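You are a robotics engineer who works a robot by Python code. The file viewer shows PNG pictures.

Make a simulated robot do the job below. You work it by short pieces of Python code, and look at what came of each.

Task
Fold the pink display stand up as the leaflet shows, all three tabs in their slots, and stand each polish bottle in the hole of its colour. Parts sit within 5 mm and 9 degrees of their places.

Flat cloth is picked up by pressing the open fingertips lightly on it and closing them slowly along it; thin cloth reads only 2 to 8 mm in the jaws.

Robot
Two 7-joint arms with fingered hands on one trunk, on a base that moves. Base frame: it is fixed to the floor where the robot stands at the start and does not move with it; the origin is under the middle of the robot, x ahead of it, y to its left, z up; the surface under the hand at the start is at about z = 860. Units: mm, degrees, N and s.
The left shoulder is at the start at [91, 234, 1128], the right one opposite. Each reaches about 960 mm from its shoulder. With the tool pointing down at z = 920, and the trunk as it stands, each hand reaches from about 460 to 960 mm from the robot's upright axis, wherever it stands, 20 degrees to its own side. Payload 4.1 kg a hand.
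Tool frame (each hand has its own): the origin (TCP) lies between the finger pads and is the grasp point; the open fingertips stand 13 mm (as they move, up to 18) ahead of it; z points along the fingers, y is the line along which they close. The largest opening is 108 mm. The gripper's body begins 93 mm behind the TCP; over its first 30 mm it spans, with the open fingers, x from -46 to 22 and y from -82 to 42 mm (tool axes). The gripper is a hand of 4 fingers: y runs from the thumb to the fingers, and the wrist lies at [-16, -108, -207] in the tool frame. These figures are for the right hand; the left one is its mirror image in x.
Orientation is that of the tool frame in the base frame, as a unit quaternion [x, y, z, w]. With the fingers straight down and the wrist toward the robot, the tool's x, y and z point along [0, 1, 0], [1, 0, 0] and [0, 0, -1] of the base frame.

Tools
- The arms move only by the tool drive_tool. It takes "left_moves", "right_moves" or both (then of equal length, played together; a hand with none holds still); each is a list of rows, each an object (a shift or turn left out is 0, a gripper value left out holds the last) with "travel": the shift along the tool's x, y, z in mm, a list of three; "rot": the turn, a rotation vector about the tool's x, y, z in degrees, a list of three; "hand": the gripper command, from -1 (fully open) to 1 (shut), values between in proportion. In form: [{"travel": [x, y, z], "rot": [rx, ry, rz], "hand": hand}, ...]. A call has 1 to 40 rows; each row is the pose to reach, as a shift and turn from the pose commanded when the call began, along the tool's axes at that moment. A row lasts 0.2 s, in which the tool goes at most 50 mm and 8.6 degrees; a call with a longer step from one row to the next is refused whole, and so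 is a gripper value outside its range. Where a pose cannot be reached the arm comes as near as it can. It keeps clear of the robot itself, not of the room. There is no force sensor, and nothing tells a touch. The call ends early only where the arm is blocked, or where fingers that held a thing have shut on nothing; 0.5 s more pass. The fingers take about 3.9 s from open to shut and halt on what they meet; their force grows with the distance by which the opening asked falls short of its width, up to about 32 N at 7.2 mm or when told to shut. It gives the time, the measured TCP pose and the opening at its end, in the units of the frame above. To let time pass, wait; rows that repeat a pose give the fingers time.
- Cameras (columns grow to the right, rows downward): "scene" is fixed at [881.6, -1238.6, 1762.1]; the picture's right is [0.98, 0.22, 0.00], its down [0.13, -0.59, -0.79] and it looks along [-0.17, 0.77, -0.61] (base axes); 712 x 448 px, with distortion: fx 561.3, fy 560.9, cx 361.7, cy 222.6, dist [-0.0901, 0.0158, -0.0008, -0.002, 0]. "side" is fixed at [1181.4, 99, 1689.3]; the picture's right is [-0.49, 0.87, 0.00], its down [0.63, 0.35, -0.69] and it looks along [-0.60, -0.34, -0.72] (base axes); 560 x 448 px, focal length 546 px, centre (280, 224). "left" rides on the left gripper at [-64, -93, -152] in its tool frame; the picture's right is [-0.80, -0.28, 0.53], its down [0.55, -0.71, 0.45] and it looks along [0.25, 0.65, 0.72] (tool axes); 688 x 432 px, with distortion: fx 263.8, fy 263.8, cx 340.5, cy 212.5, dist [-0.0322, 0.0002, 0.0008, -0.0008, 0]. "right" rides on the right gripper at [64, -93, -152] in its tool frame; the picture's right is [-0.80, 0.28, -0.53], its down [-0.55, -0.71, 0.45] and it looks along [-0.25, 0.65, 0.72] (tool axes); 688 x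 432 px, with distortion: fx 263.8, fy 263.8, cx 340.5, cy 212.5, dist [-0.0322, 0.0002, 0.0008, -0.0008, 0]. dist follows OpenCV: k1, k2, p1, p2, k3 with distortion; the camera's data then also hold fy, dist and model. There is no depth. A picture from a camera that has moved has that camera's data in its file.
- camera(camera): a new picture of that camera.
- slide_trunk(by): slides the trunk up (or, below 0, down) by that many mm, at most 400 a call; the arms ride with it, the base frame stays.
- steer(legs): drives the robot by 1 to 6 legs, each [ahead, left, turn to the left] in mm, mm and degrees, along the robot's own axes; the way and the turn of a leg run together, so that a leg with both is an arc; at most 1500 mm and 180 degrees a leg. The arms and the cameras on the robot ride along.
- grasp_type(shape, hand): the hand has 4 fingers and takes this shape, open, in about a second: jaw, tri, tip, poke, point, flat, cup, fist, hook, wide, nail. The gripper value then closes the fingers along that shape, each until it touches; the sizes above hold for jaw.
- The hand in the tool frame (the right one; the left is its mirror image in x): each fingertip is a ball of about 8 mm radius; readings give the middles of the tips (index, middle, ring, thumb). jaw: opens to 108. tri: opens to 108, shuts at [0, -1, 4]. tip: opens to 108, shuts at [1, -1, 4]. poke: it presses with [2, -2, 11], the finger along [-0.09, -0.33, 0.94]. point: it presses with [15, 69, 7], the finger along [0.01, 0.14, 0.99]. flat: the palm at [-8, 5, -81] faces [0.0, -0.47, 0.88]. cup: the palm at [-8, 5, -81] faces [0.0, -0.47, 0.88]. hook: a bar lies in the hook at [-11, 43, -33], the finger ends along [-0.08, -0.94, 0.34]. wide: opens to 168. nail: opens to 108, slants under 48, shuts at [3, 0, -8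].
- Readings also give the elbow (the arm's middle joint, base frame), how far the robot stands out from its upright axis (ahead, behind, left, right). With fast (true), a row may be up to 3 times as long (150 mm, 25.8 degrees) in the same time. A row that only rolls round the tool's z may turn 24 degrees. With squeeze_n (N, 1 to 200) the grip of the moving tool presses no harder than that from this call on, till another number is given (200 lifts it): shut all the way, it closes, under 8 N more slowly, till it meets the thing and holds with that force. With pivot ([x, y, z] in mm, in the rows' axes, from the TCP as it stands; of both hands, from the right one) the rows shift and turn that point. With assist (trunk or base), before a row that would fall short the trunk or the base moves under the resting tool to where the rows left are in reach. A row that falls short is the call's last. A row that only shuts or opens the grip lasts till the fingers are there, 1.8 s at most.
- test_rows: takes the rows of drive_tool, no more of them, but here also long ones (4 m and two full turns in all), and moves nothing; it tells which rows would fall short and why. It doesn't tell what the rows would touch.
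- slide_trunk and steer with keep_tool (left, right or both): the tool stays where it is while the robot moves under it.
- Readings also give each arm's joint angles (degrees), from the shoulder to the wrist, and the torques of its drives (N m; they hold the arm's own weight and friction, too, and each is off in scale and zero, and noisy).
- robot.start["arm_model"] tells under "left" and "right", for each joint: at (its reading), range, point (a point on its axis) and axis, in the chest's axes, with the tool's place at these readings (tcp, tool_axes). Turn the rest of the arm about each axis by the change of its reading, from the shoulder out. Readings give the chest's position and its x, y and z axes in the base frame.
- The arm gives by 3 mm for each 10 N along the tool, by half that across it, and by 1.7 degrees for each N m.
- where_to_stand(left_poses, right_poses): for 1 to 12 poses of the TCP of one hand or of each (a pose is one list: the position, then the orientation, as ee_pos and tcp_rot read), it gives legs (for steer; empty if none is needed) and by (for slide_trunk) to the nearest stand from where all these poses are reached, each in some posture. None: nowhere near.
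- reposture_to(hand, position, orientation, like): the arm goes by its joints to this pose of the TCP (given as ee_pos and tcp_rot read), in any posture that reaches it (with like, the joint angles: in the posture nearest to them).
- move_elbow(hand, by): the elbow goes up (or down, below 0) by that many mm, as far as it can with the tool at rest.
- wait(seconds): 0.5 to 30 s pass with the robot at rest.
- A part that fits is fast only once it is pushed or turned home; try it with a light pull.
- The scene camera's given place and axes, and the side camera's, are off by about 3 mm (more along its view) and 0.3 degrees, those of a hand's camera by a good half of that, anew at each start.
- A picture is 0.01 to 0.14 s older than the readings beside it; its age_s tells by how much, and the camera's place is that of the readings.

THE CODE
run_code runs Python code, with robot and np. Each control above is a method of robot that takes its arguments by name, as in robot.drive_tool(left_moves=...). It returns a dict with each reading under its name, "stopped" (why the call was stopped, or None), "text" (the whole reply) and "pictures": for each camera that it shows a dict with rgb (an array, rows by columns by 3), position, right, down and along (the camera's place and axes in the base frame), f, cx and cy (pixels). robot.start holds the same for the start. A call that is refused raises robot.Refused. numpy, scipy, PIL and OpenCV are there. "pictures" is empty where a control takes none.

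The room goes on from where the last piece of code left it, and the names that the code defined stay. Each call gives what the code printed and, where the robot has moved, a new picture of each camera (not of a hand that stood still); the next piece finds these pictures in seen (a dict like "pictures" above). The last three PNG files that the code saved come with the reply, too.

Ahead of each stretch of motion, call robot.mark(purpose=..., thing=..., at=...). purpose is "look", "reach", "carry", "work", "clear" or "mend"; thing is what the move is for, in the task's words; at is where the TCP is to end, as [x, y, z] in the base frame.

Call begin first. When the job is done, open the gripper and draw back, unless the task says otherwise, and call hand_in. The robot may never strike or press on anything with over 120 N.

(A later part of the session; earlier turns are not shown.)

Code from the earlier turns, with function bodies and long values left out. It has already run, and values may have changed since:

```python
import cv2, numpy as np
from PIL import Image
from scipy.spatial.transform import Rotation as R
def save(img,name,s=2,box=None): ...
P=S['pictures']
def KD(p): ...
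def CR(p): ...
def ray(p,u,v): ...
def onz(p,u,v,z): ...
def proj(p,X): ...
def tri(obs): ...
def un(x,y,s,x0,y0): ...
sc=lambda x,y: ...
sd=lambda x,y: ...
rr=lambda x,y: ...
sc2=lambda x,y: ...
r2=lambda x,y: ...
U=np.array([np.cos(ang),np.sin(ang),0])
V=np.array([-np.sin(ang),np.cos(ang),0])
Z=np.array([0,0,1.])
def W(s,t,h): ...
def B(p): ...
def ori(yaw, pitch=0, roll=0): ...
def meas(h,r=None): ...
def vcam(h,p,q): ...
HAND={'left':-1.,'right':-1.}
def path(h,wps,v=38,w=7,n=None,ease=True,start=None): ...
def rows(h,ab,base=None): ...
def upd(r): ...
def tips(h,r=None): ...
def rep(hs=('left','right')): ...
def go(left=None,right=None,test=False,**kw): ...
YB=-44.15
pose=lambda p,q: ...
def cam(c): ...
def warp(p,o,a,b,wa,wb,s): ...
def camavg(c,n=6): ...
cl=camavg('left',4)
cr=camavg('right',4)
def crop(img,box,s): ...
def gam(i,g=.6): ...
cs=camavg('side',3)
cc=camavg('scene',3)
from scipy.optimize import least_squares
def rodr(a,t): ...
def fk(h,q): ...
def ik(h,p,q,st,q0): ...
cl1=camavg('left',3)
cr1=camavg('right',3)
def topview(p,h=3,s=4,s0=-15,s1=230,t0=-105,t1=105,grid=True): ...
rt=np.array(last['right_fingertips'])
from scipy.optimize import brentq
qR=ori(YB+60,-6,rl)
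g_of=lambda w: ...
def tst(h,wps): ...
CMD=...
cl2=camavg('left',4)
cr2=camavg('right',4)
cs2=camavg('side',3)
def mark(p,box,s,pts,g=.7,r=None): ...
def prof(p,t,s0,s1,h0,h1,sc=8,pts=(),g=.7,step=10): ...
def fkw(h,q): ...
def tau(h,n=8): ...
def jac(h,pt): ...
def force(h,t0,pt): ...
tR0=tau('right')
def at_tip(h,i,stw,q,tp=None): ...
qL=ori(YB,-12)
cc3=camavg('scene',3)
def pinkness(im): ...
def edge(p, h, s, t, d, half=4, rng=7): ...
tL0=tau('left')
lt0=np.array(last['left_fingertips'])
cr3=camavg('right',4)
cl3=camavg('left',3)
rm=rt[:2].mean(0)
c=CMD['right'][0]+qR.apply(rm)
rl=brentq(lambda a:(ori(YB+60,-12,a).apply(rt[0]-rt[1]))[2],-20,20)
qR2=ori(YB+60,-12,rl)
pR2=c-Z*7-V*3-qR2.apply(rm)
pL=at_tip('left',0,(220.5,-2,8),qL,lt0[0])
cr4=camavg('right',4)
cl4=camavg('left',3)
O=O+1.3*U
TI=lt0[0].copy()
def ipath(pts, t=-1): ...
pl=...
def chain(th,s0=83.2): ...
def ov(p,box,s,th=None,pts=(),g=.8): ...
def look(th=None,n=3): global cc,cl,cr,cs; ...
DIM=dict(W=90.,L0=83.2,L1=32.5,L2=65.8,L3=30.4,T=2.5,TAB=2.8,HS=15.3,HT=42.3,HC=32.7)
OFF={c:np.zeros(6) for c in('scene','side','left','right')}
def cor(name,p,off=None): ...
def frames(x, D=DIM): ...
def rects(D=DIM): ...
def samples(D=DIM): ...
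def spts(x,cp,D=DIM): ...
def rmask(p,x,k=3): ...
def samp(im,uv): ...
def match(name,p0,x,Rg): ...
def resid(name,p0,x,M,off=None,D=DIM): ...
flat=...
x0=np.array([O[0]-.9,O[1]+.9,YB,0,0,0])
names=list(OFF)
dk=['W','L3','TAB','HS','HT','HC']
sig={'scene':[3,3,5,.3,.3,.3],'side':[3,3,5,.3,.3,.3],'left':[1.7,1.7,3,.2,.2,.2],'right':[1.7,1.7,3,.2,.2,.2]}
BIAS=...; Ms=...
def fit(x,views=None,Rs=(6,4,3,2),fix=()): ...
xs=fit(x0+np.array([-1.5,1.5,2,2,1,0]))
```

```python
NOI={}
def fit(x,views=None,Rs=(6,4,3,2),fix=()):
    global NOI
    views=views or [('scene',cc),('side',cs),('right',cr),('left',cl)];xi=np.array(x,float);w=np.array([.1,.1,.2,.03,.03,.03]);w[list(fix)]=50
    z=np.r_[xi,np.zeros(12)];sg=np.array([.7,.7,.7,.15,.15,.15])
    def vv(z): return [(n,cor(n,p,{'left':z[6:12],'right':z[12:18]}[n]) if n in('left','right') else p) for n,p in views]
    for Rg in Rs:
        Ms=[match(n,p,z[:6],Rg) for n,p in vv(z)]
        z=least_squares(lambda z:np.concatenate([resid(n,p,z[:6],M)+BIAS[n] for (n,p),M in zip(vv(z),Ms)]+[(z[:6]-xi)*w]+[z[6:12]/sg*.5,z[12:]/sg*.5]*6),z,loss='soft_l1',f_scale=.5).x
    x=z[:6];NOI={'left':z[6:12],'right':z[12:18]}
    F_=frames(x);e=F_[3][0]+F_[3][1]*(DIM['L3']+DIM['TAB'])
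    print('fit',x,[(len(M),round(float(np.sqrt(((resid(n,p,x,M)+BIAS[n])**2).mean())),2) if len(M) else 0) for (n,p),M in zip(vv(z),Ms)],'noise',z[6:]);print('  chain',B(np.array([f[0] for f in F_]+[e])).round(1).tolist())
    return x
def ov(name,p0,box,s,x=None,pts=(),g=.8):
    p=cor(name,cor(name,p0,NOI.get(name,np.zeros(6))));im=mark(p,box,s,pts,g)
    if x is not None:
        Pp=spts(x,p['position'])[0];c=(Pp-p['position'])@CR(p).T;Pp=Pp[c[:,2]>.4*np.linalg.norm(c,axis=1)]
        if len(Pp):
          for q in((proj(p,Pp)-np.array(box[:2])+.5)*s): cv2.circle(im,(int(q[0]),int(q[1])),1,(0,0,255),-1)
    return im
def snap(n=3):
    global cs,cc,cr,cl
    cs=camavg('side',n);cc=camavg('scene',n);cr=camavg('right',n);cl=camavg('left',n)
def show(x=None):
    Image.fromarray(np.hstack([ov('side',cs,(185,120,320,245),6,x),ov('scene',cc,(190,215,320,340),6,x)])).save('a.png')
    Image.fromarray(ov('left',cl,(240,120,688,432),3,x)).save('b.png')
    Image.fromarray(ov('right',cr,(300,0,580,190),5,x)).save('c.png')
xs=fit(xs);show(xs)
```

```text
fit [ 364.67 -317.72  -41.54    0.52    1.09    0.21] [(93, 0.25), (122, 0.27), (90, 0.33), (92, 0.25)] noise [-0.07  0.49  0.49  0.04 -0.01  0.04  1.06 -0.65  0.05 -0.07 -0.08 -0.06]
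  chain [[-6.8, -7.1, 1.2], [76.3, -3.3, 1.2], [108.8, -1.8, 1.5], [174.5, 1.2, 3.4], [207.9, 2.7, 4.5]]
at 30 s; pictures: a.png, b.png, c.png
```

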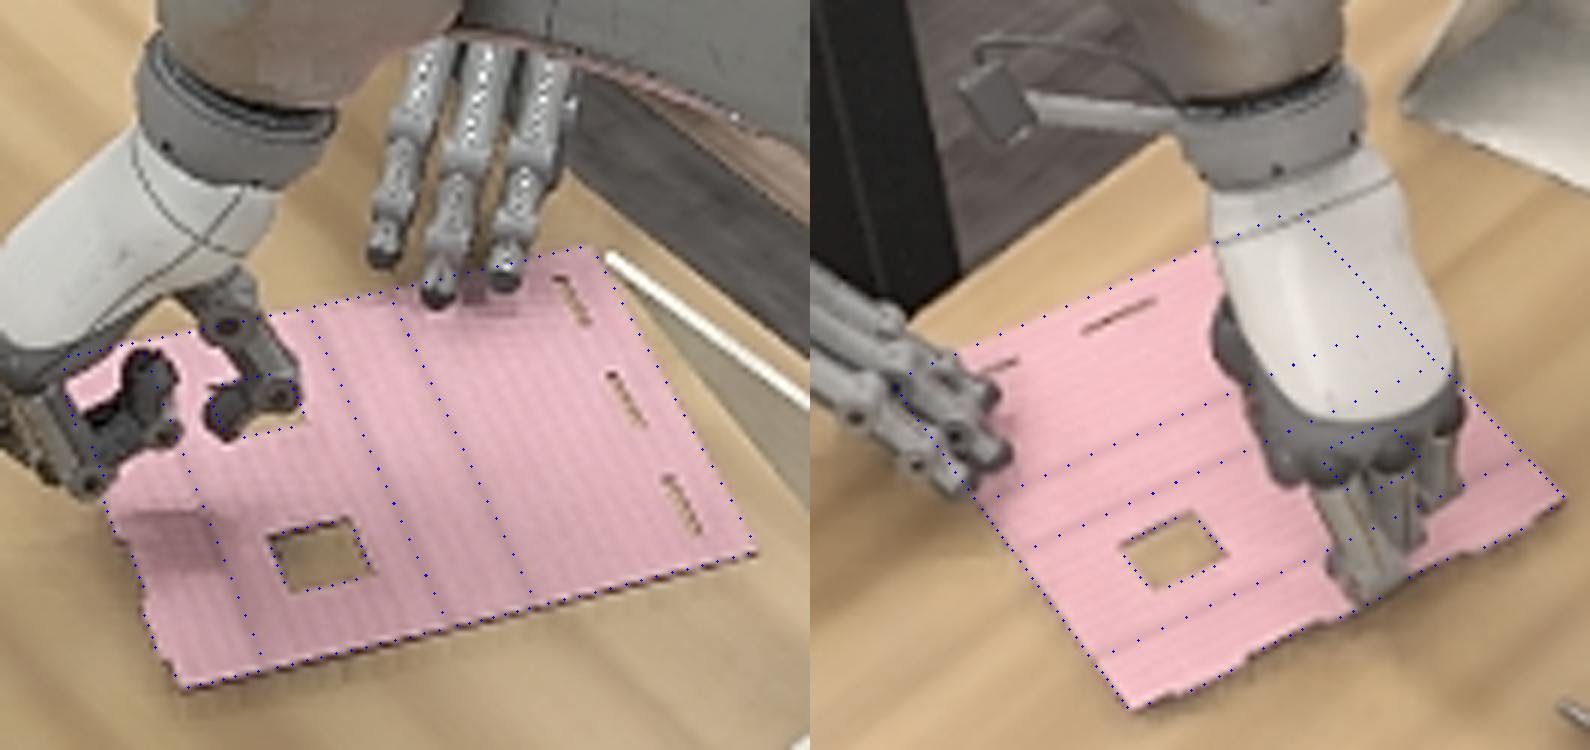

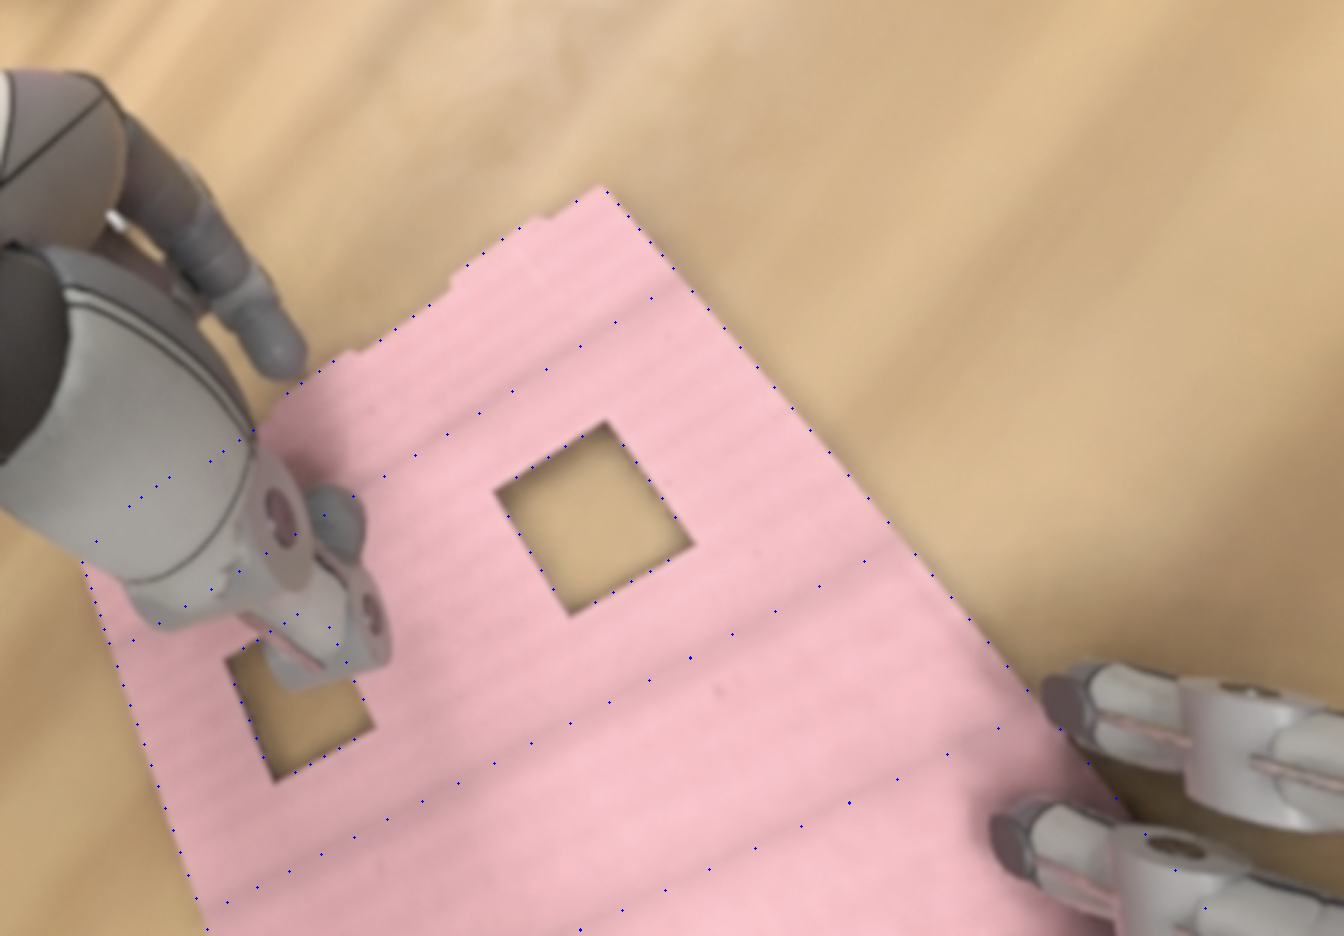

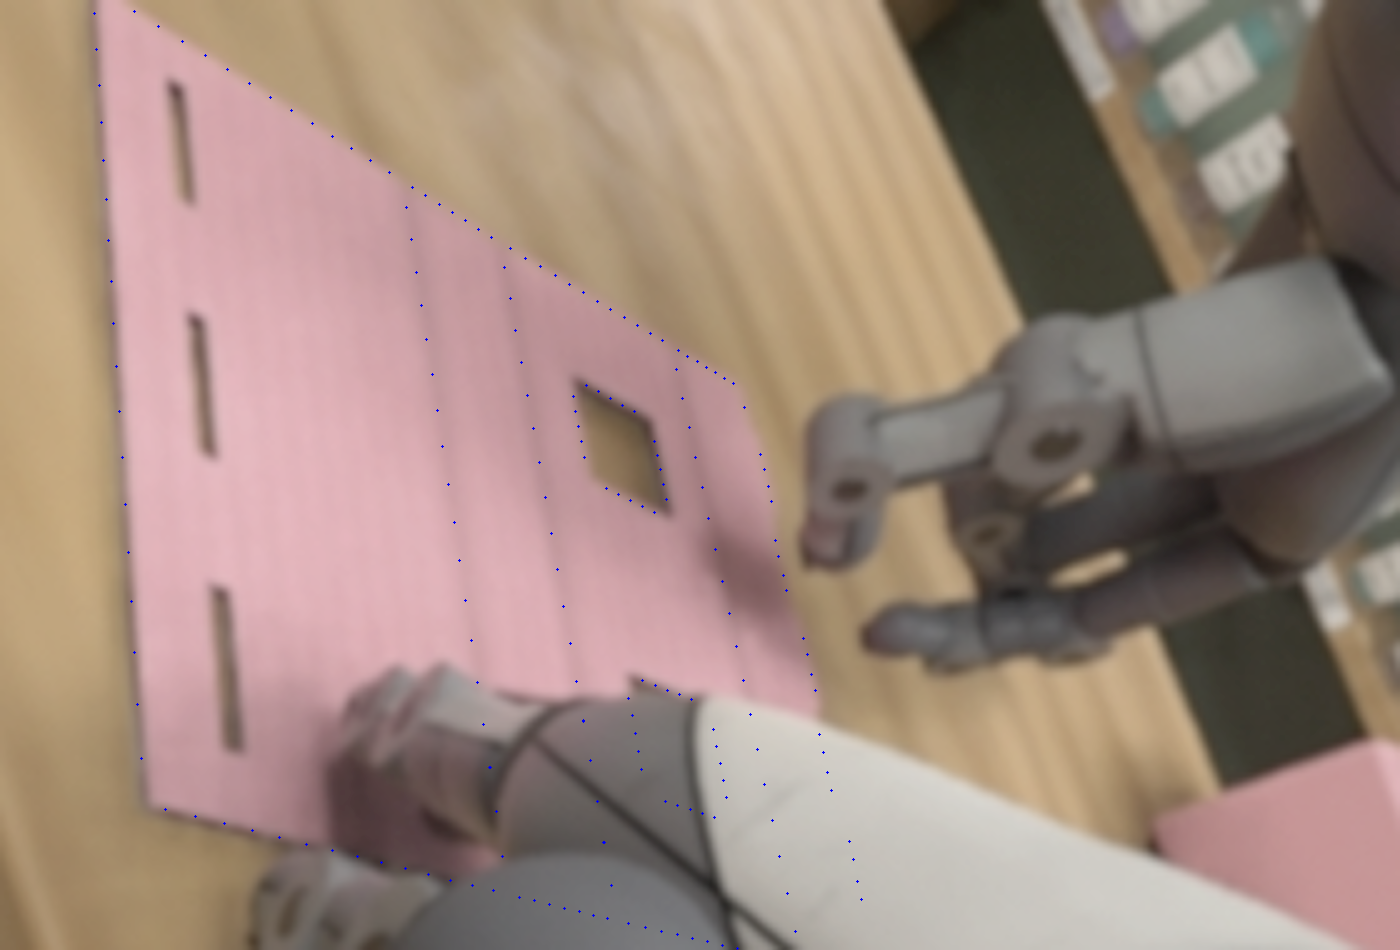

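```python
def setframe(x):
    global O,U,V,YB
    YB=x[2];a=np.radians(YB);U=np.array([np.cos(a),np.sin(a),0]);V=np.array([-np.sin(a),np.cos(a),0]);O=np.array([x[0],x[1],860.])
setframe(xs)
def C(name,p): return cor(name,cor(name,p,NOI.get(name,np.zeros(6))))
pm,qm=meas('left')
for nm,a,b in[('tip',(277,350),(897,630)),('dip',(243,300),(955,640)),('pip',(183,232),(1060,622))]:
    Xx,e=tri([(C('left',cl),)+un(*a,3,240,120),(C('right',cr),)+un(*b,5,300,0)]);print(nm,B(Xx),qm.inv().apply(Xx-pm),e)
print(B(tips('left')),B(tips('right')))
for pt in(-25,-35,-45):
    tst('left',[(at_tip('left',0,(222,0,h_),ori(YB,pt),TI),ori(YB,pt)) for h_ in(10,40)]+[(at_tip('left',0,(200,0,80),ori(YB,pt),TI),ori(YB,pt))])
cl=camavg('left',8);cr=camavg('right',8)
Image.fromarray(np.hstack([gam(crop(cl['rgb'],(560,335,640,425),9)),gam(crop(cr['rgb'],(450,70,540,160),9))])).save('a.png')
```

```text
tip [215.13  -3.42  29.53] [-2.01 22.34 -7.26] [0.2 0.2]
dip [228.46  -5.12  37.07] [ -3.07  33.85 -17.42] [0.87 0.87]
pip [241.01  -6.92  56.92] [ -4.25  42.06 -39.47] [1.04 1.04]
[[216.33  -2.76  29.43]
 [199.58   8.84  78.33]
 [197.56  26.74  88.48]
 [170.51   0.05  40.97]] [[  43.83  -68.35   13.99]
 [  68.42  -74.73    7.04]
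 [  83.68  -93.42   15.97]
 [  15.39 -112.23   23.25]]
every row is in reach
left fingertips at the last pose, as now bent (base frame): [[516.0, -449.0, 938.0], [518.0, -438.0, 990.0], [530.0, -424.0, 1000.0], [485.0, -421.0, 960.0]]
every row is in reach
left fingertips at the last pose, as now bent (base frame): [[516.0, -449.0, 938.0], [525.0, -444.0, 990.0], [538.0, -431.0, 999.0], [488.0, -423.0, 967.0]]
left hand would fall short: row 1, 2 (row 1: the arm is stretched; short by 3.0 mm and 6.0 degrees; another posture of the arm reaches the last pose; with assist the robot looks for a place from which the rows are in reach)
left fingertips at the last pose, as now bent (base frame): [[515.0, -449.0, 938.0], [531.0, -449.0, 988.0], [546.0, -438.0, 998.0], [492.0, -427.0, 973.0]]
at 30 s; pictures: scene, side, a.png
```

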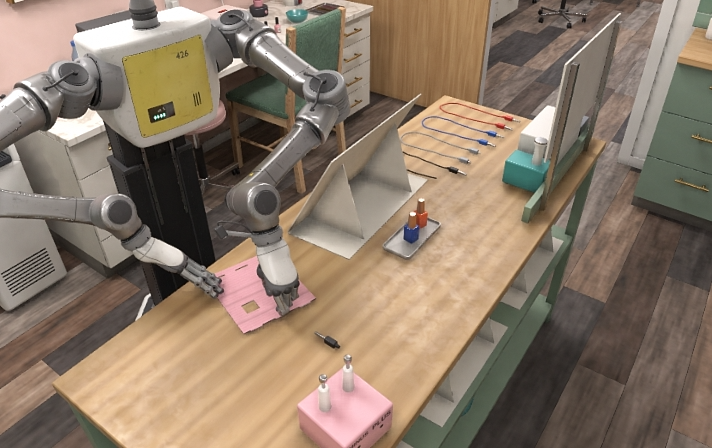

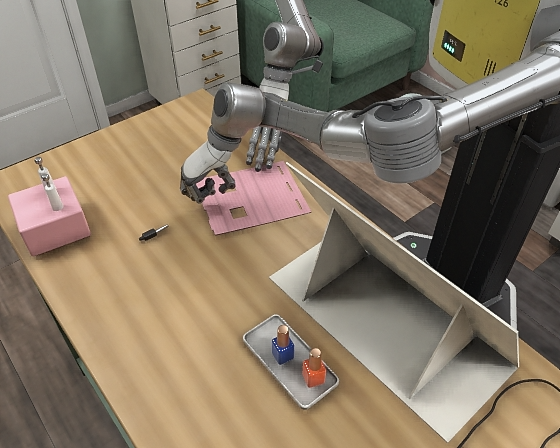

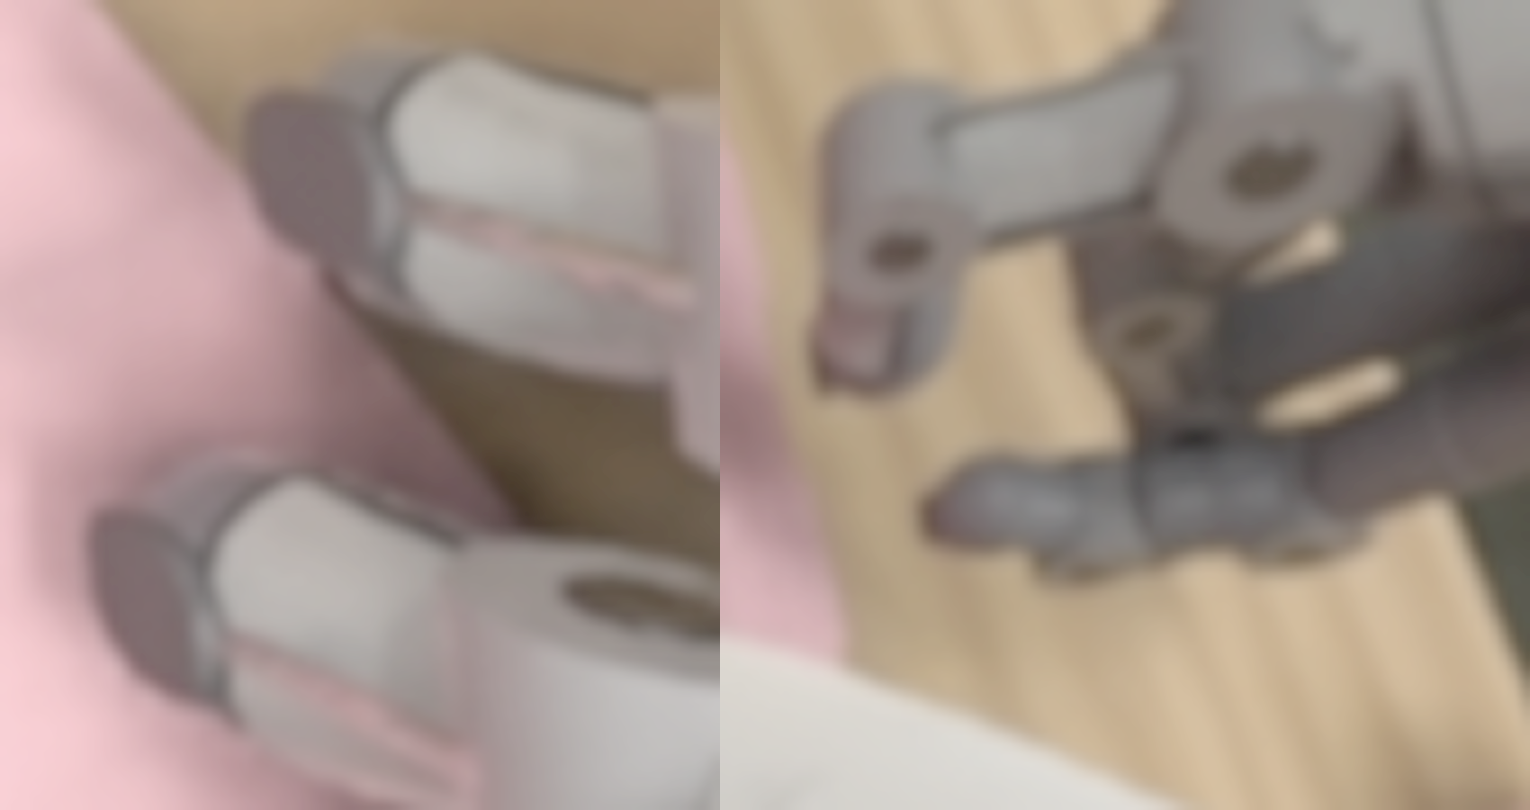

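```python
c0,q_=CMD['right'];fw=q_.apply([0,1,0]);fw[2]=0;fw/=np.linalg.norm(fw)
c1=c0-3*U-10*V
pr=[(p,q_,-1) for p in[c0+Z*5+fw*1,c0+Z*13+fw*3,c0+Z*21+fw*4,(c0+c1)/2+Z*25+fw*4,c1+Z*23+fw*4,c1+Z*17+fw*4,c1+Z*11+fw*3,c1+Z*5+fw*1.5,c1+Z*1,c1-Z*1]]
qL=ori(YB,-32)
pl=path('left',[(at_tip('left',0,(229,-2,22),ori(YB,-26),TI),ori(YB,-26)),(at_tip('left',0,(229,-2,9),qL,TI),qL)],n=10)
robot.mark(purpose='mend',thing='hold on the base and tab edge of the display stand',at=[float(x) for x in pl[-1][0]])
r=go(left=pl,right=pr);print(force('right',tR0,rm),force('left',tL0,TI))
snap();xs=fit(xs);show(xs)
```

```text
clock 32.2 stopped None
left pos [ 519.5 -454.3  874.6] B [206.46   0.43  14.6 ] err [0.19 0.33 0.83] rot err [0.23 0.07 0.28] open 29.5
  tipsB [[228.6, -0.5, 8.5], [231.0, 10.0, 60.2], [231.9, 27.8, 70.6], [191.2, -0.1, 35.0]]
  tipsT [[-0.8, 22.0, -6.7], [9.6, -3.6, -51.6], [27.4, -8.5, -60.9], [-0.6, -23.8, -9.1]]
  q [83.4, 2.5, -83.7, 48.6, 84.0, -73.3, 52.9] tau [26.94, 5.74, 6.05, -0.81, -0.9, 0.32, -0.05] elbow [466.2, -125.1, 1184.2]
right pos [ 239.7 -449.8  861.2] B [  -5.96 -181.74    1.2 ] err [-0.35  0.76  4.53] rot err [-1.71 -0.17  0.29] open 0.0
  tipsB [[40.3, -80.4, 9.6], [67.0, -83.9, 7.7], [79.9, -106.1, 11.7], [11.5, -124.4, 19.6]]
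  tipsT [[12.5, 107.0, -29.6], [-11.7, 118.6, -26.9], [-34.6, 106.4, -26.1], [12.9, 53.5, -30.1]]
  q [54.7, 82.5, -97.7, 140.1, 24.6, -43.2, 46.7] tau [9.06, 10.85, 3.13, 2.0, 0.01, -0.22, 0.16] elbow [-92.2, -621.0, 1242.2]
[-1.82 -1.64  9.68] [-0.36  0.75  7.25]
fit [ 355.6  -324.45  -41.75    0.32    0.96    0.87] [(69, 0.31), (132, 0.21), (98, 0.31), (94, 0.26)] noise [-0.42  0.61  0.26  0.05  0.02 -0.02  0.33 -0.77  0.04 -0.1  -0.03 -0.01]
  chain [[-2.3, -11.1, 1.2], [80.9, -11.4, 1.2], [113.4, -11.5, 1.4], [179.2, -11.7, 2.9], [212.6, -11.9, 4.2]]
at 32 s; pictures: scene, right, left, side, a.png, b.png, c.png
```

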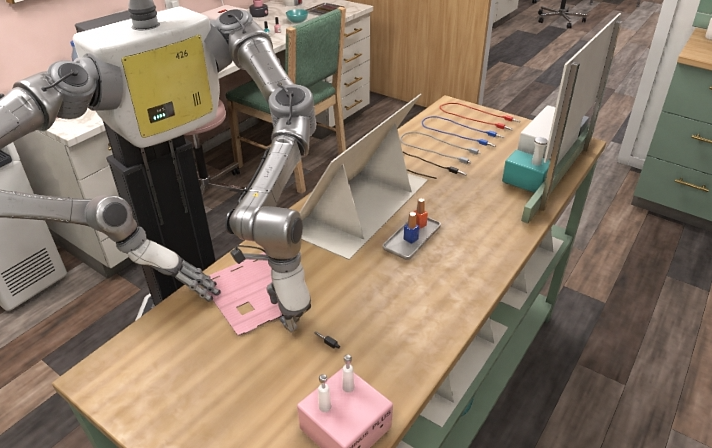

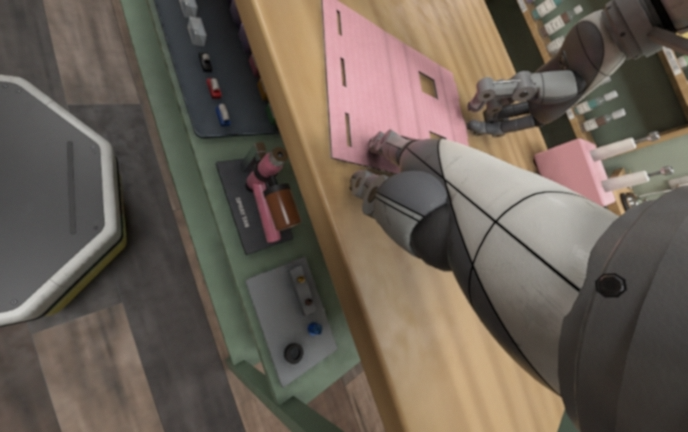

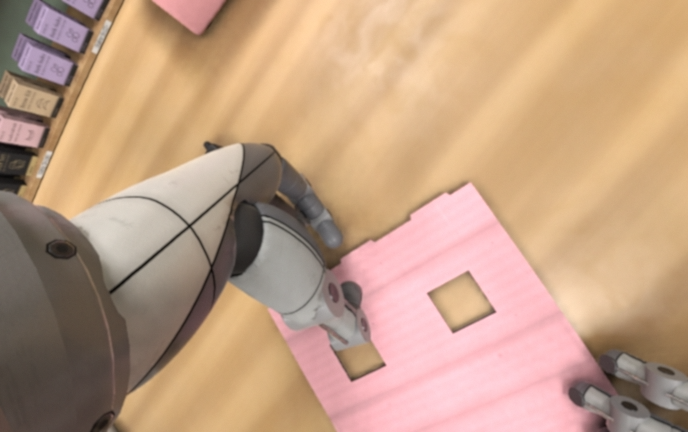

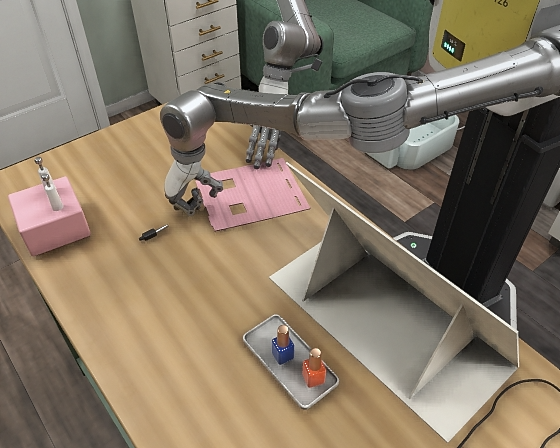

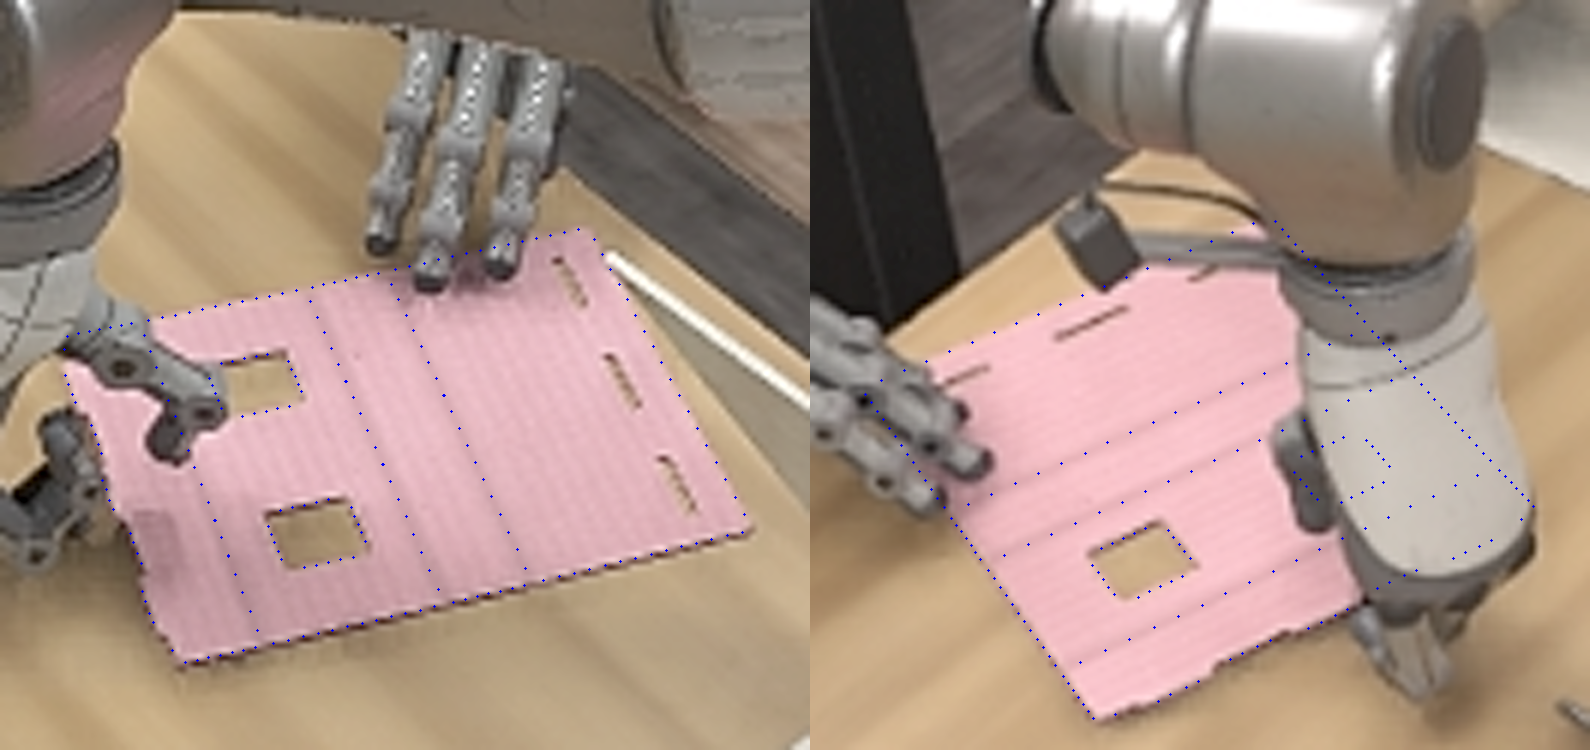

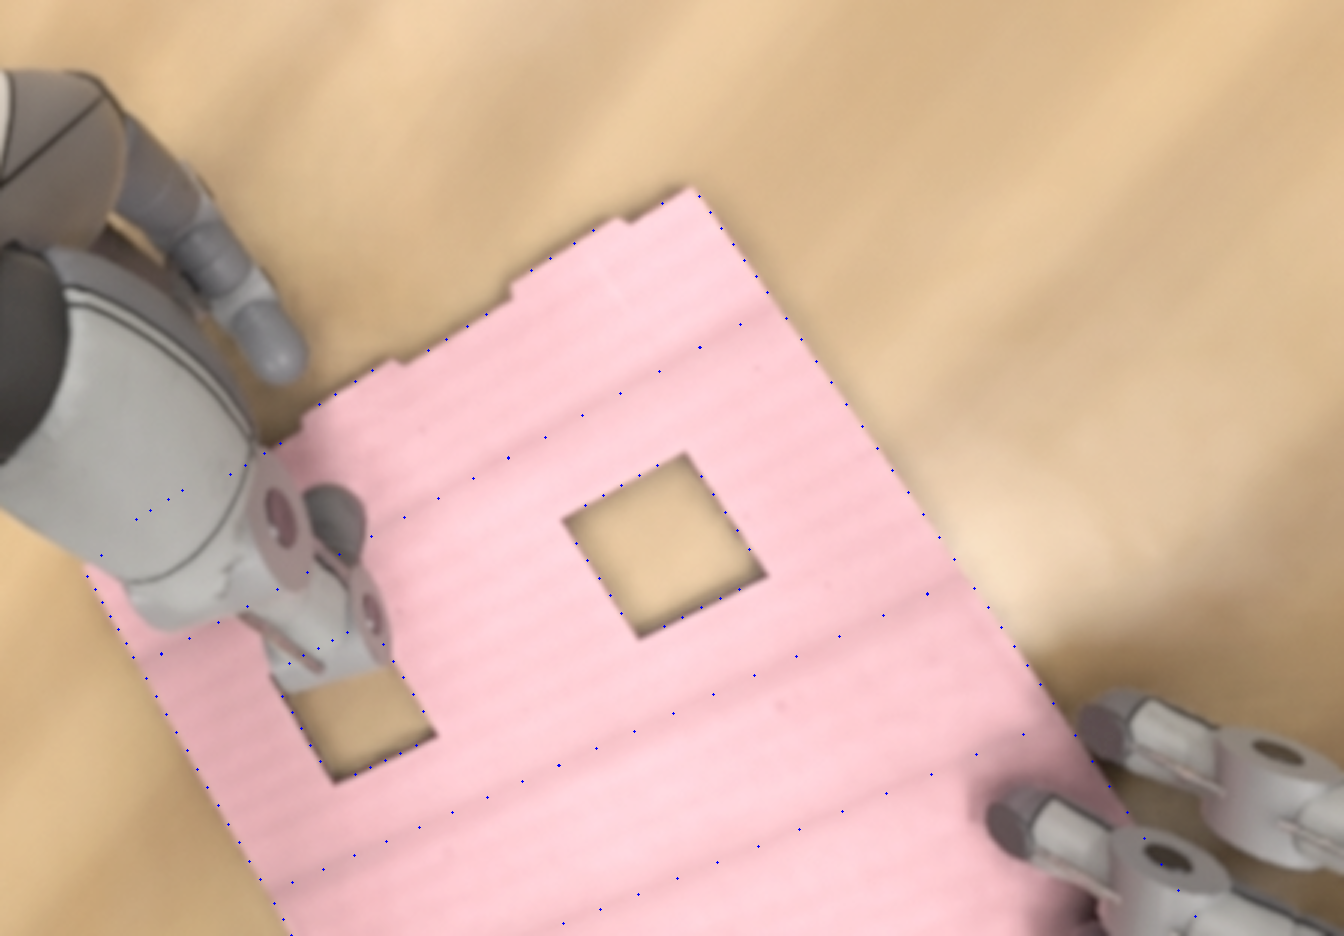

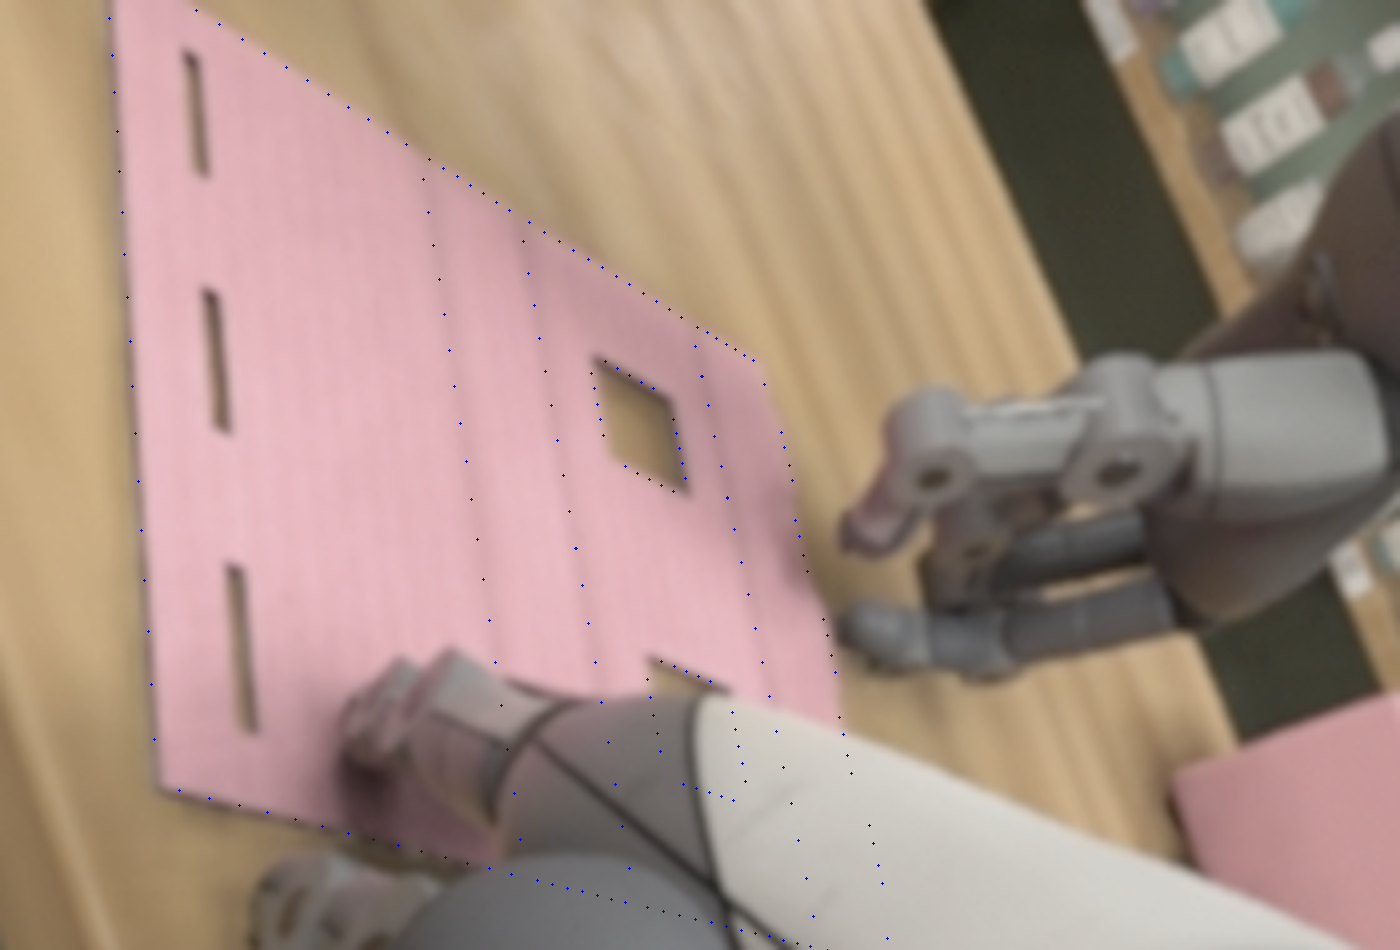

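```python
setframe(xs)
pts=[(227,9.5,-32),(223.5,9.3,-32),(221.3,9.2,-32),(220.3,9.4,-32)]
for ph in(2.3,4,6.5,10,14.5,20,26,32,38,43.5,48,51,52):
    sh=np.interp(ph,[1,10,30,52],[2.7,4,6,8]);a=np.radians(ph)
    pts.append((83.2+(131.8-sh)*np.cos(a)+7.5,1.3+(131.8-sh)*np.sin(a)+4.8,-32))
pl=ipath(pts,t=3);pl[0]=ipath(pts[:1],t=7)[0]
robot.mark(purpose='work',thing='fold the back wall of the display stand up',at=[float(x) for x in pl[-1][0]])
t=go(left=pl,test=True)
if t['text'].startswith('every'):
    r=go(left=pl);print(force('left',tL0,TI));rep(['right'])
    snap();show()
```

```text
every row is in reach
left fingertips at the last pose, as now bent (base frame): [[483.0, -431.0, 963.0], [491.0, -425.0, 1014.0], [504.0, -412.0, 1024.0], [455.0, -405.0, 989.0]]
clock 36.0 stopped None
left pos [ 467.  -414.8  968.7] B [143.27   6.78 108.7 ] err [-0.92  1.68  0.28] rot err [ 0.33 -0.    0.08] open 30.8
  tipsB [[166.1, 4.6, 103.4], [167.8, 16.4, 154.2], [168.7, 34.2, 164.7], [128.0, 6.2, 129.1]]
  tipsT [[-2.2, 22.1, -7.7], [9.6, -3.6, -51.6], [27.4, -8.5, -60.9], [-0.6, -23.8, -9.1]]
  q [89.0, 16.2, -80.9, 79.8, 85.5, -80.1, 71.2] tau [28.8, 6.5, 9.59, -1.8, -1.03, 0.05, -0.22] elbow [524.1, -74.3, 1244.5]
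[ 1.67 -0.35 -0.16]
clock 36.0 stopped None
right pos [ 242.2 -448.8  864.2] B [  -1.79 -168.28    4.2 ] err [0.85 3.17 7.53] rot err [-2.85 -0.36  0.05] open 0.0
  tipsB [[41.5, -68.7, 10.9], [68.1, -74.3, 8.1], [83.1, -91.9, 16.9], [14.8, -111.0, 23.7]]
  tipsT [[13.3, 104.9, -25.5], [-11.8, 114.7, -21.2], [-34.6, 106.4, -26.1], [12.9, 53.5, -30.1]]
  q [54.4, 82.9, -97.3, 140.2, 23.7, -42.4, 46.9] tau [5.3, 12.34, -0.29, 1.15, 1.16, -1.52, 0.14] elbow [-92.3, -619.3, 1238.4]
at 36 s; pictures: scene, right, left, side, a.png, b.png, c.png
```

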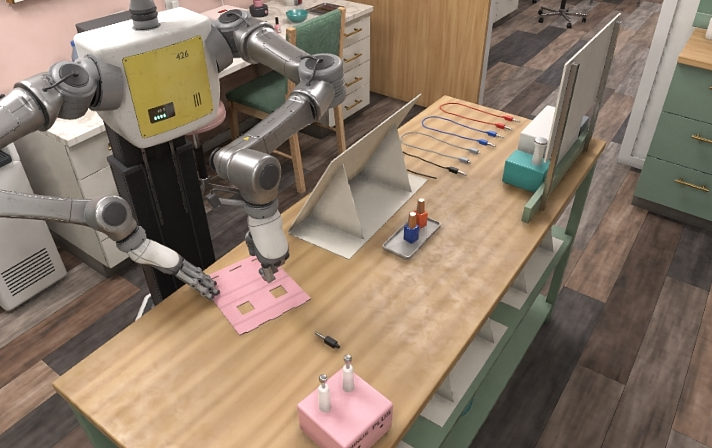

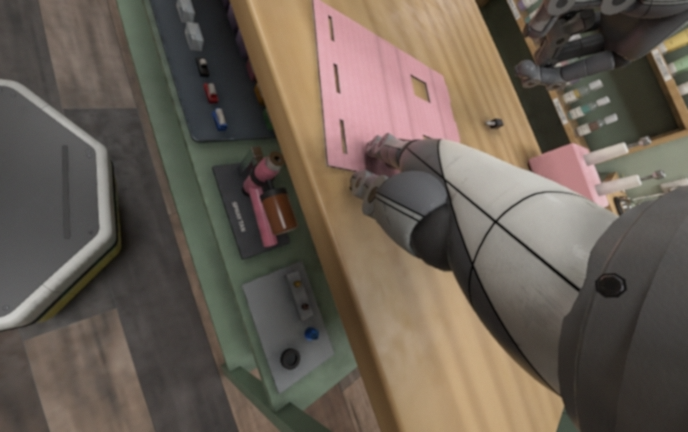

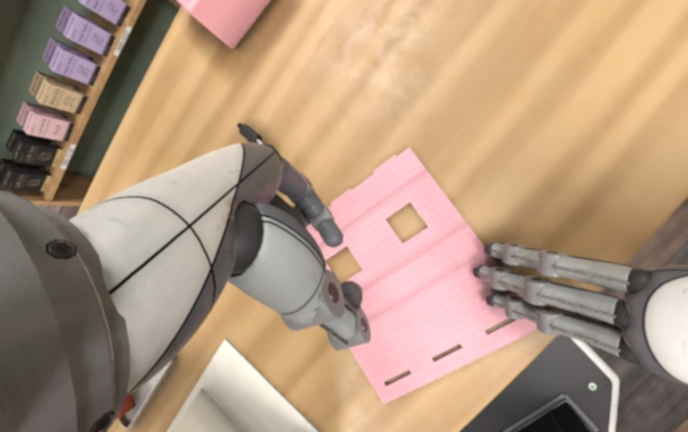

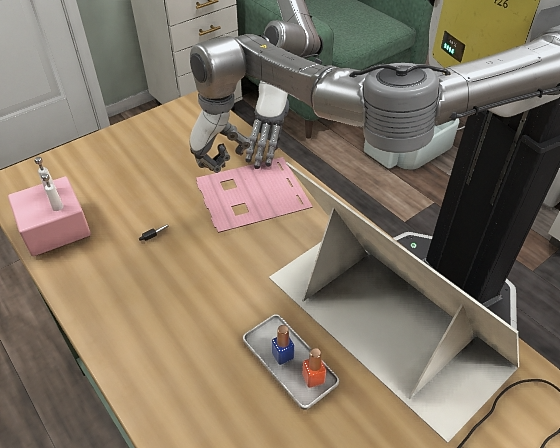

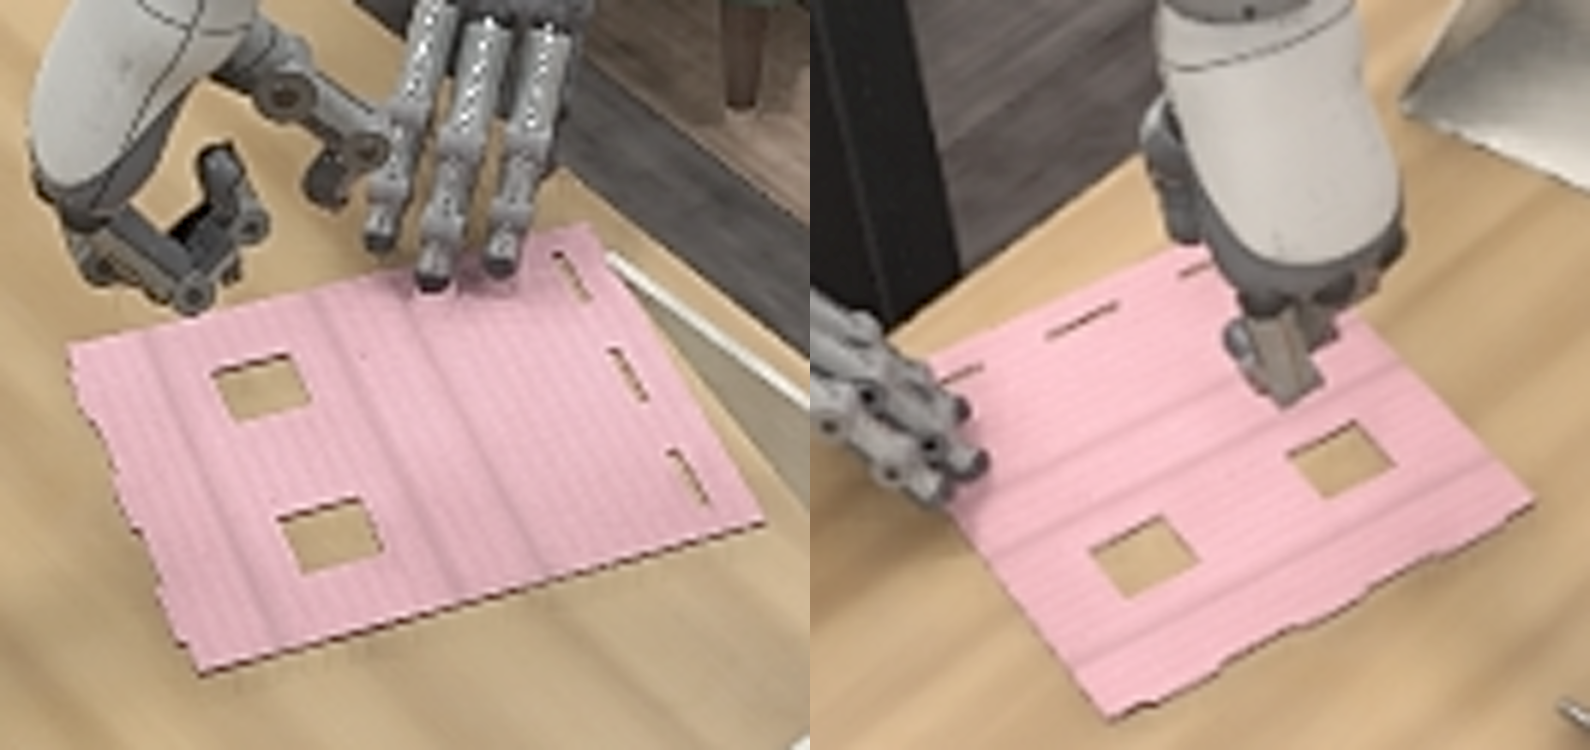

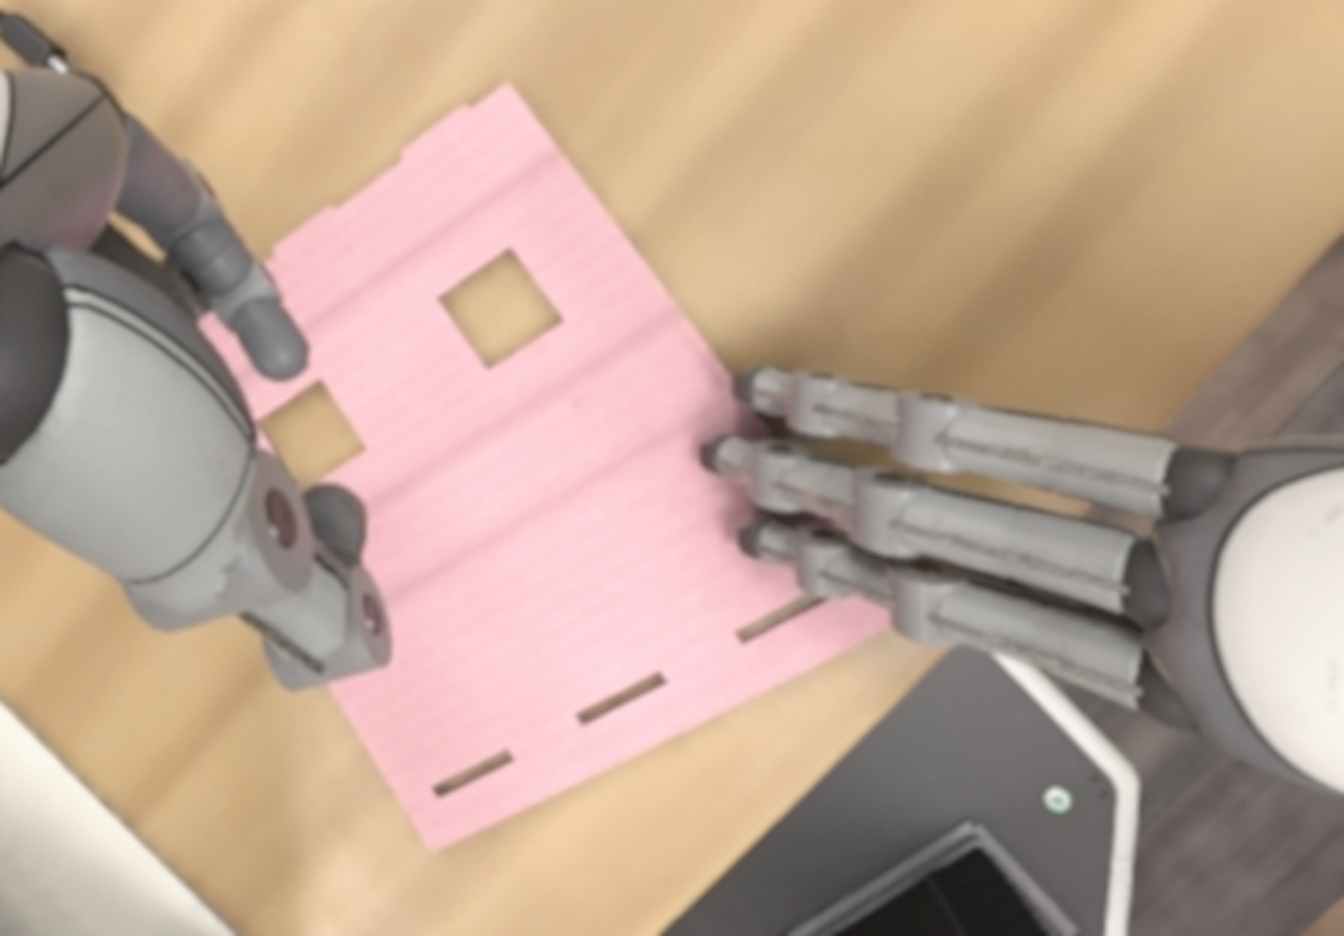

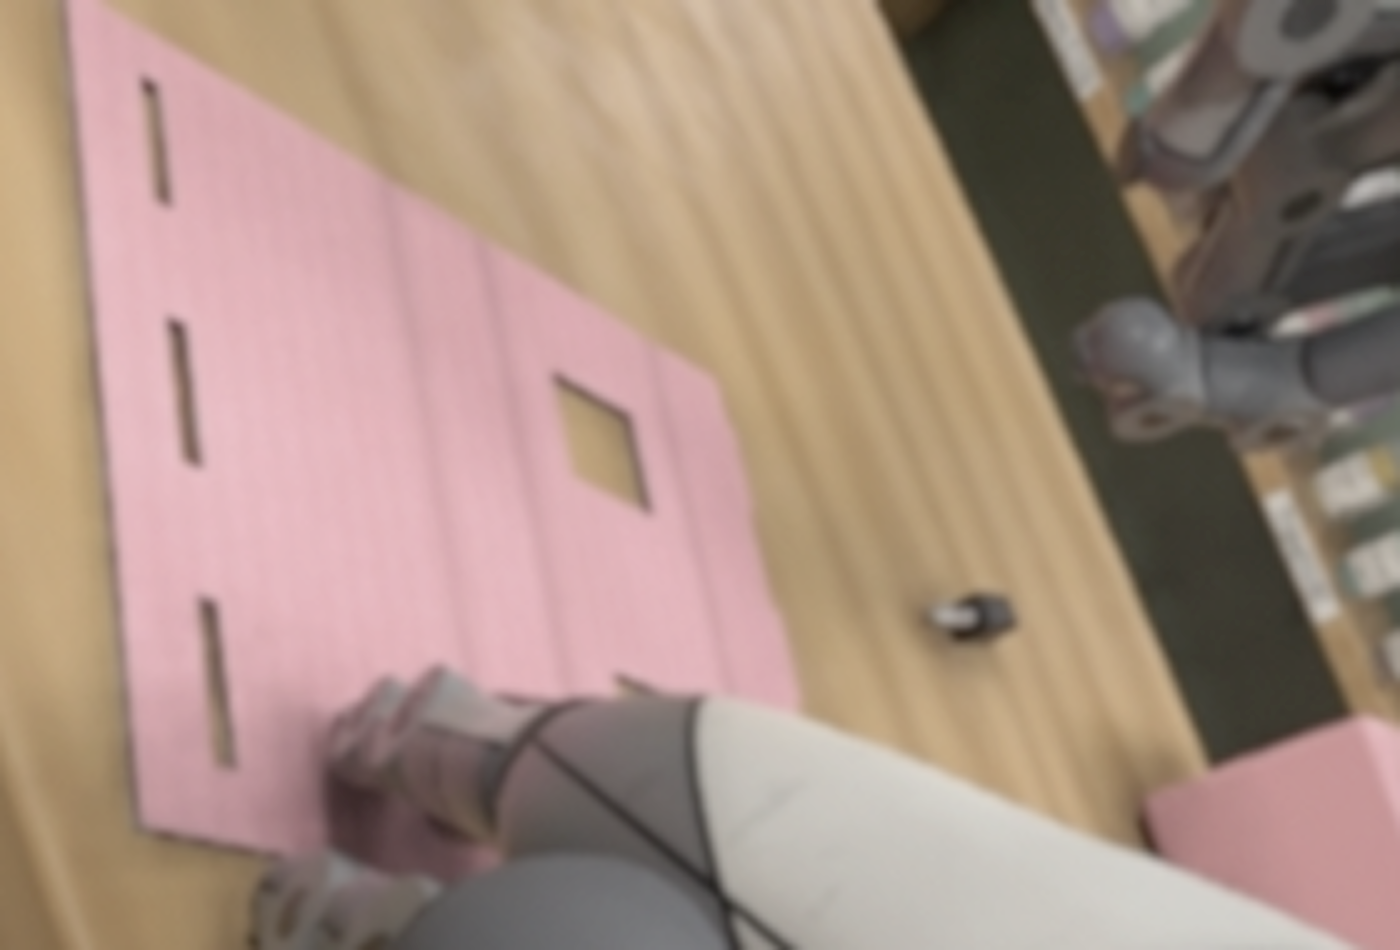

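```python
xs=fit(xs+np.array([-3,2,2,0,0,0]));show(xs)
print(force('right',tR0,rm))
Image.fromarray(gam(crop(camavg('right',8)['rgb'],(500,0,590,100),12))).save('c.png')
```

```text
fit [ 351.24 -324.29  -39.96    0.04   -0.08    1.91] [(128, 0.15), (149, 0.21), (90, 0.28), (107, 0.18)] noise [-0.06  0.34  0.65  0.01  0.06  0.01  0.2  -0.53  0.34 -0.    0.03  0.01]
  chain [[-3.4, -2.8, 1.2], [79.8, -0.2, 1.2], [112.3, 0.8, 1.3], [178.1, 2.9, 1.2], [211.5, 3.9, 2.3]]
[ 1.32  3.65 13.03]
at 36 s; pictures: a.png, b.png, c.png
```

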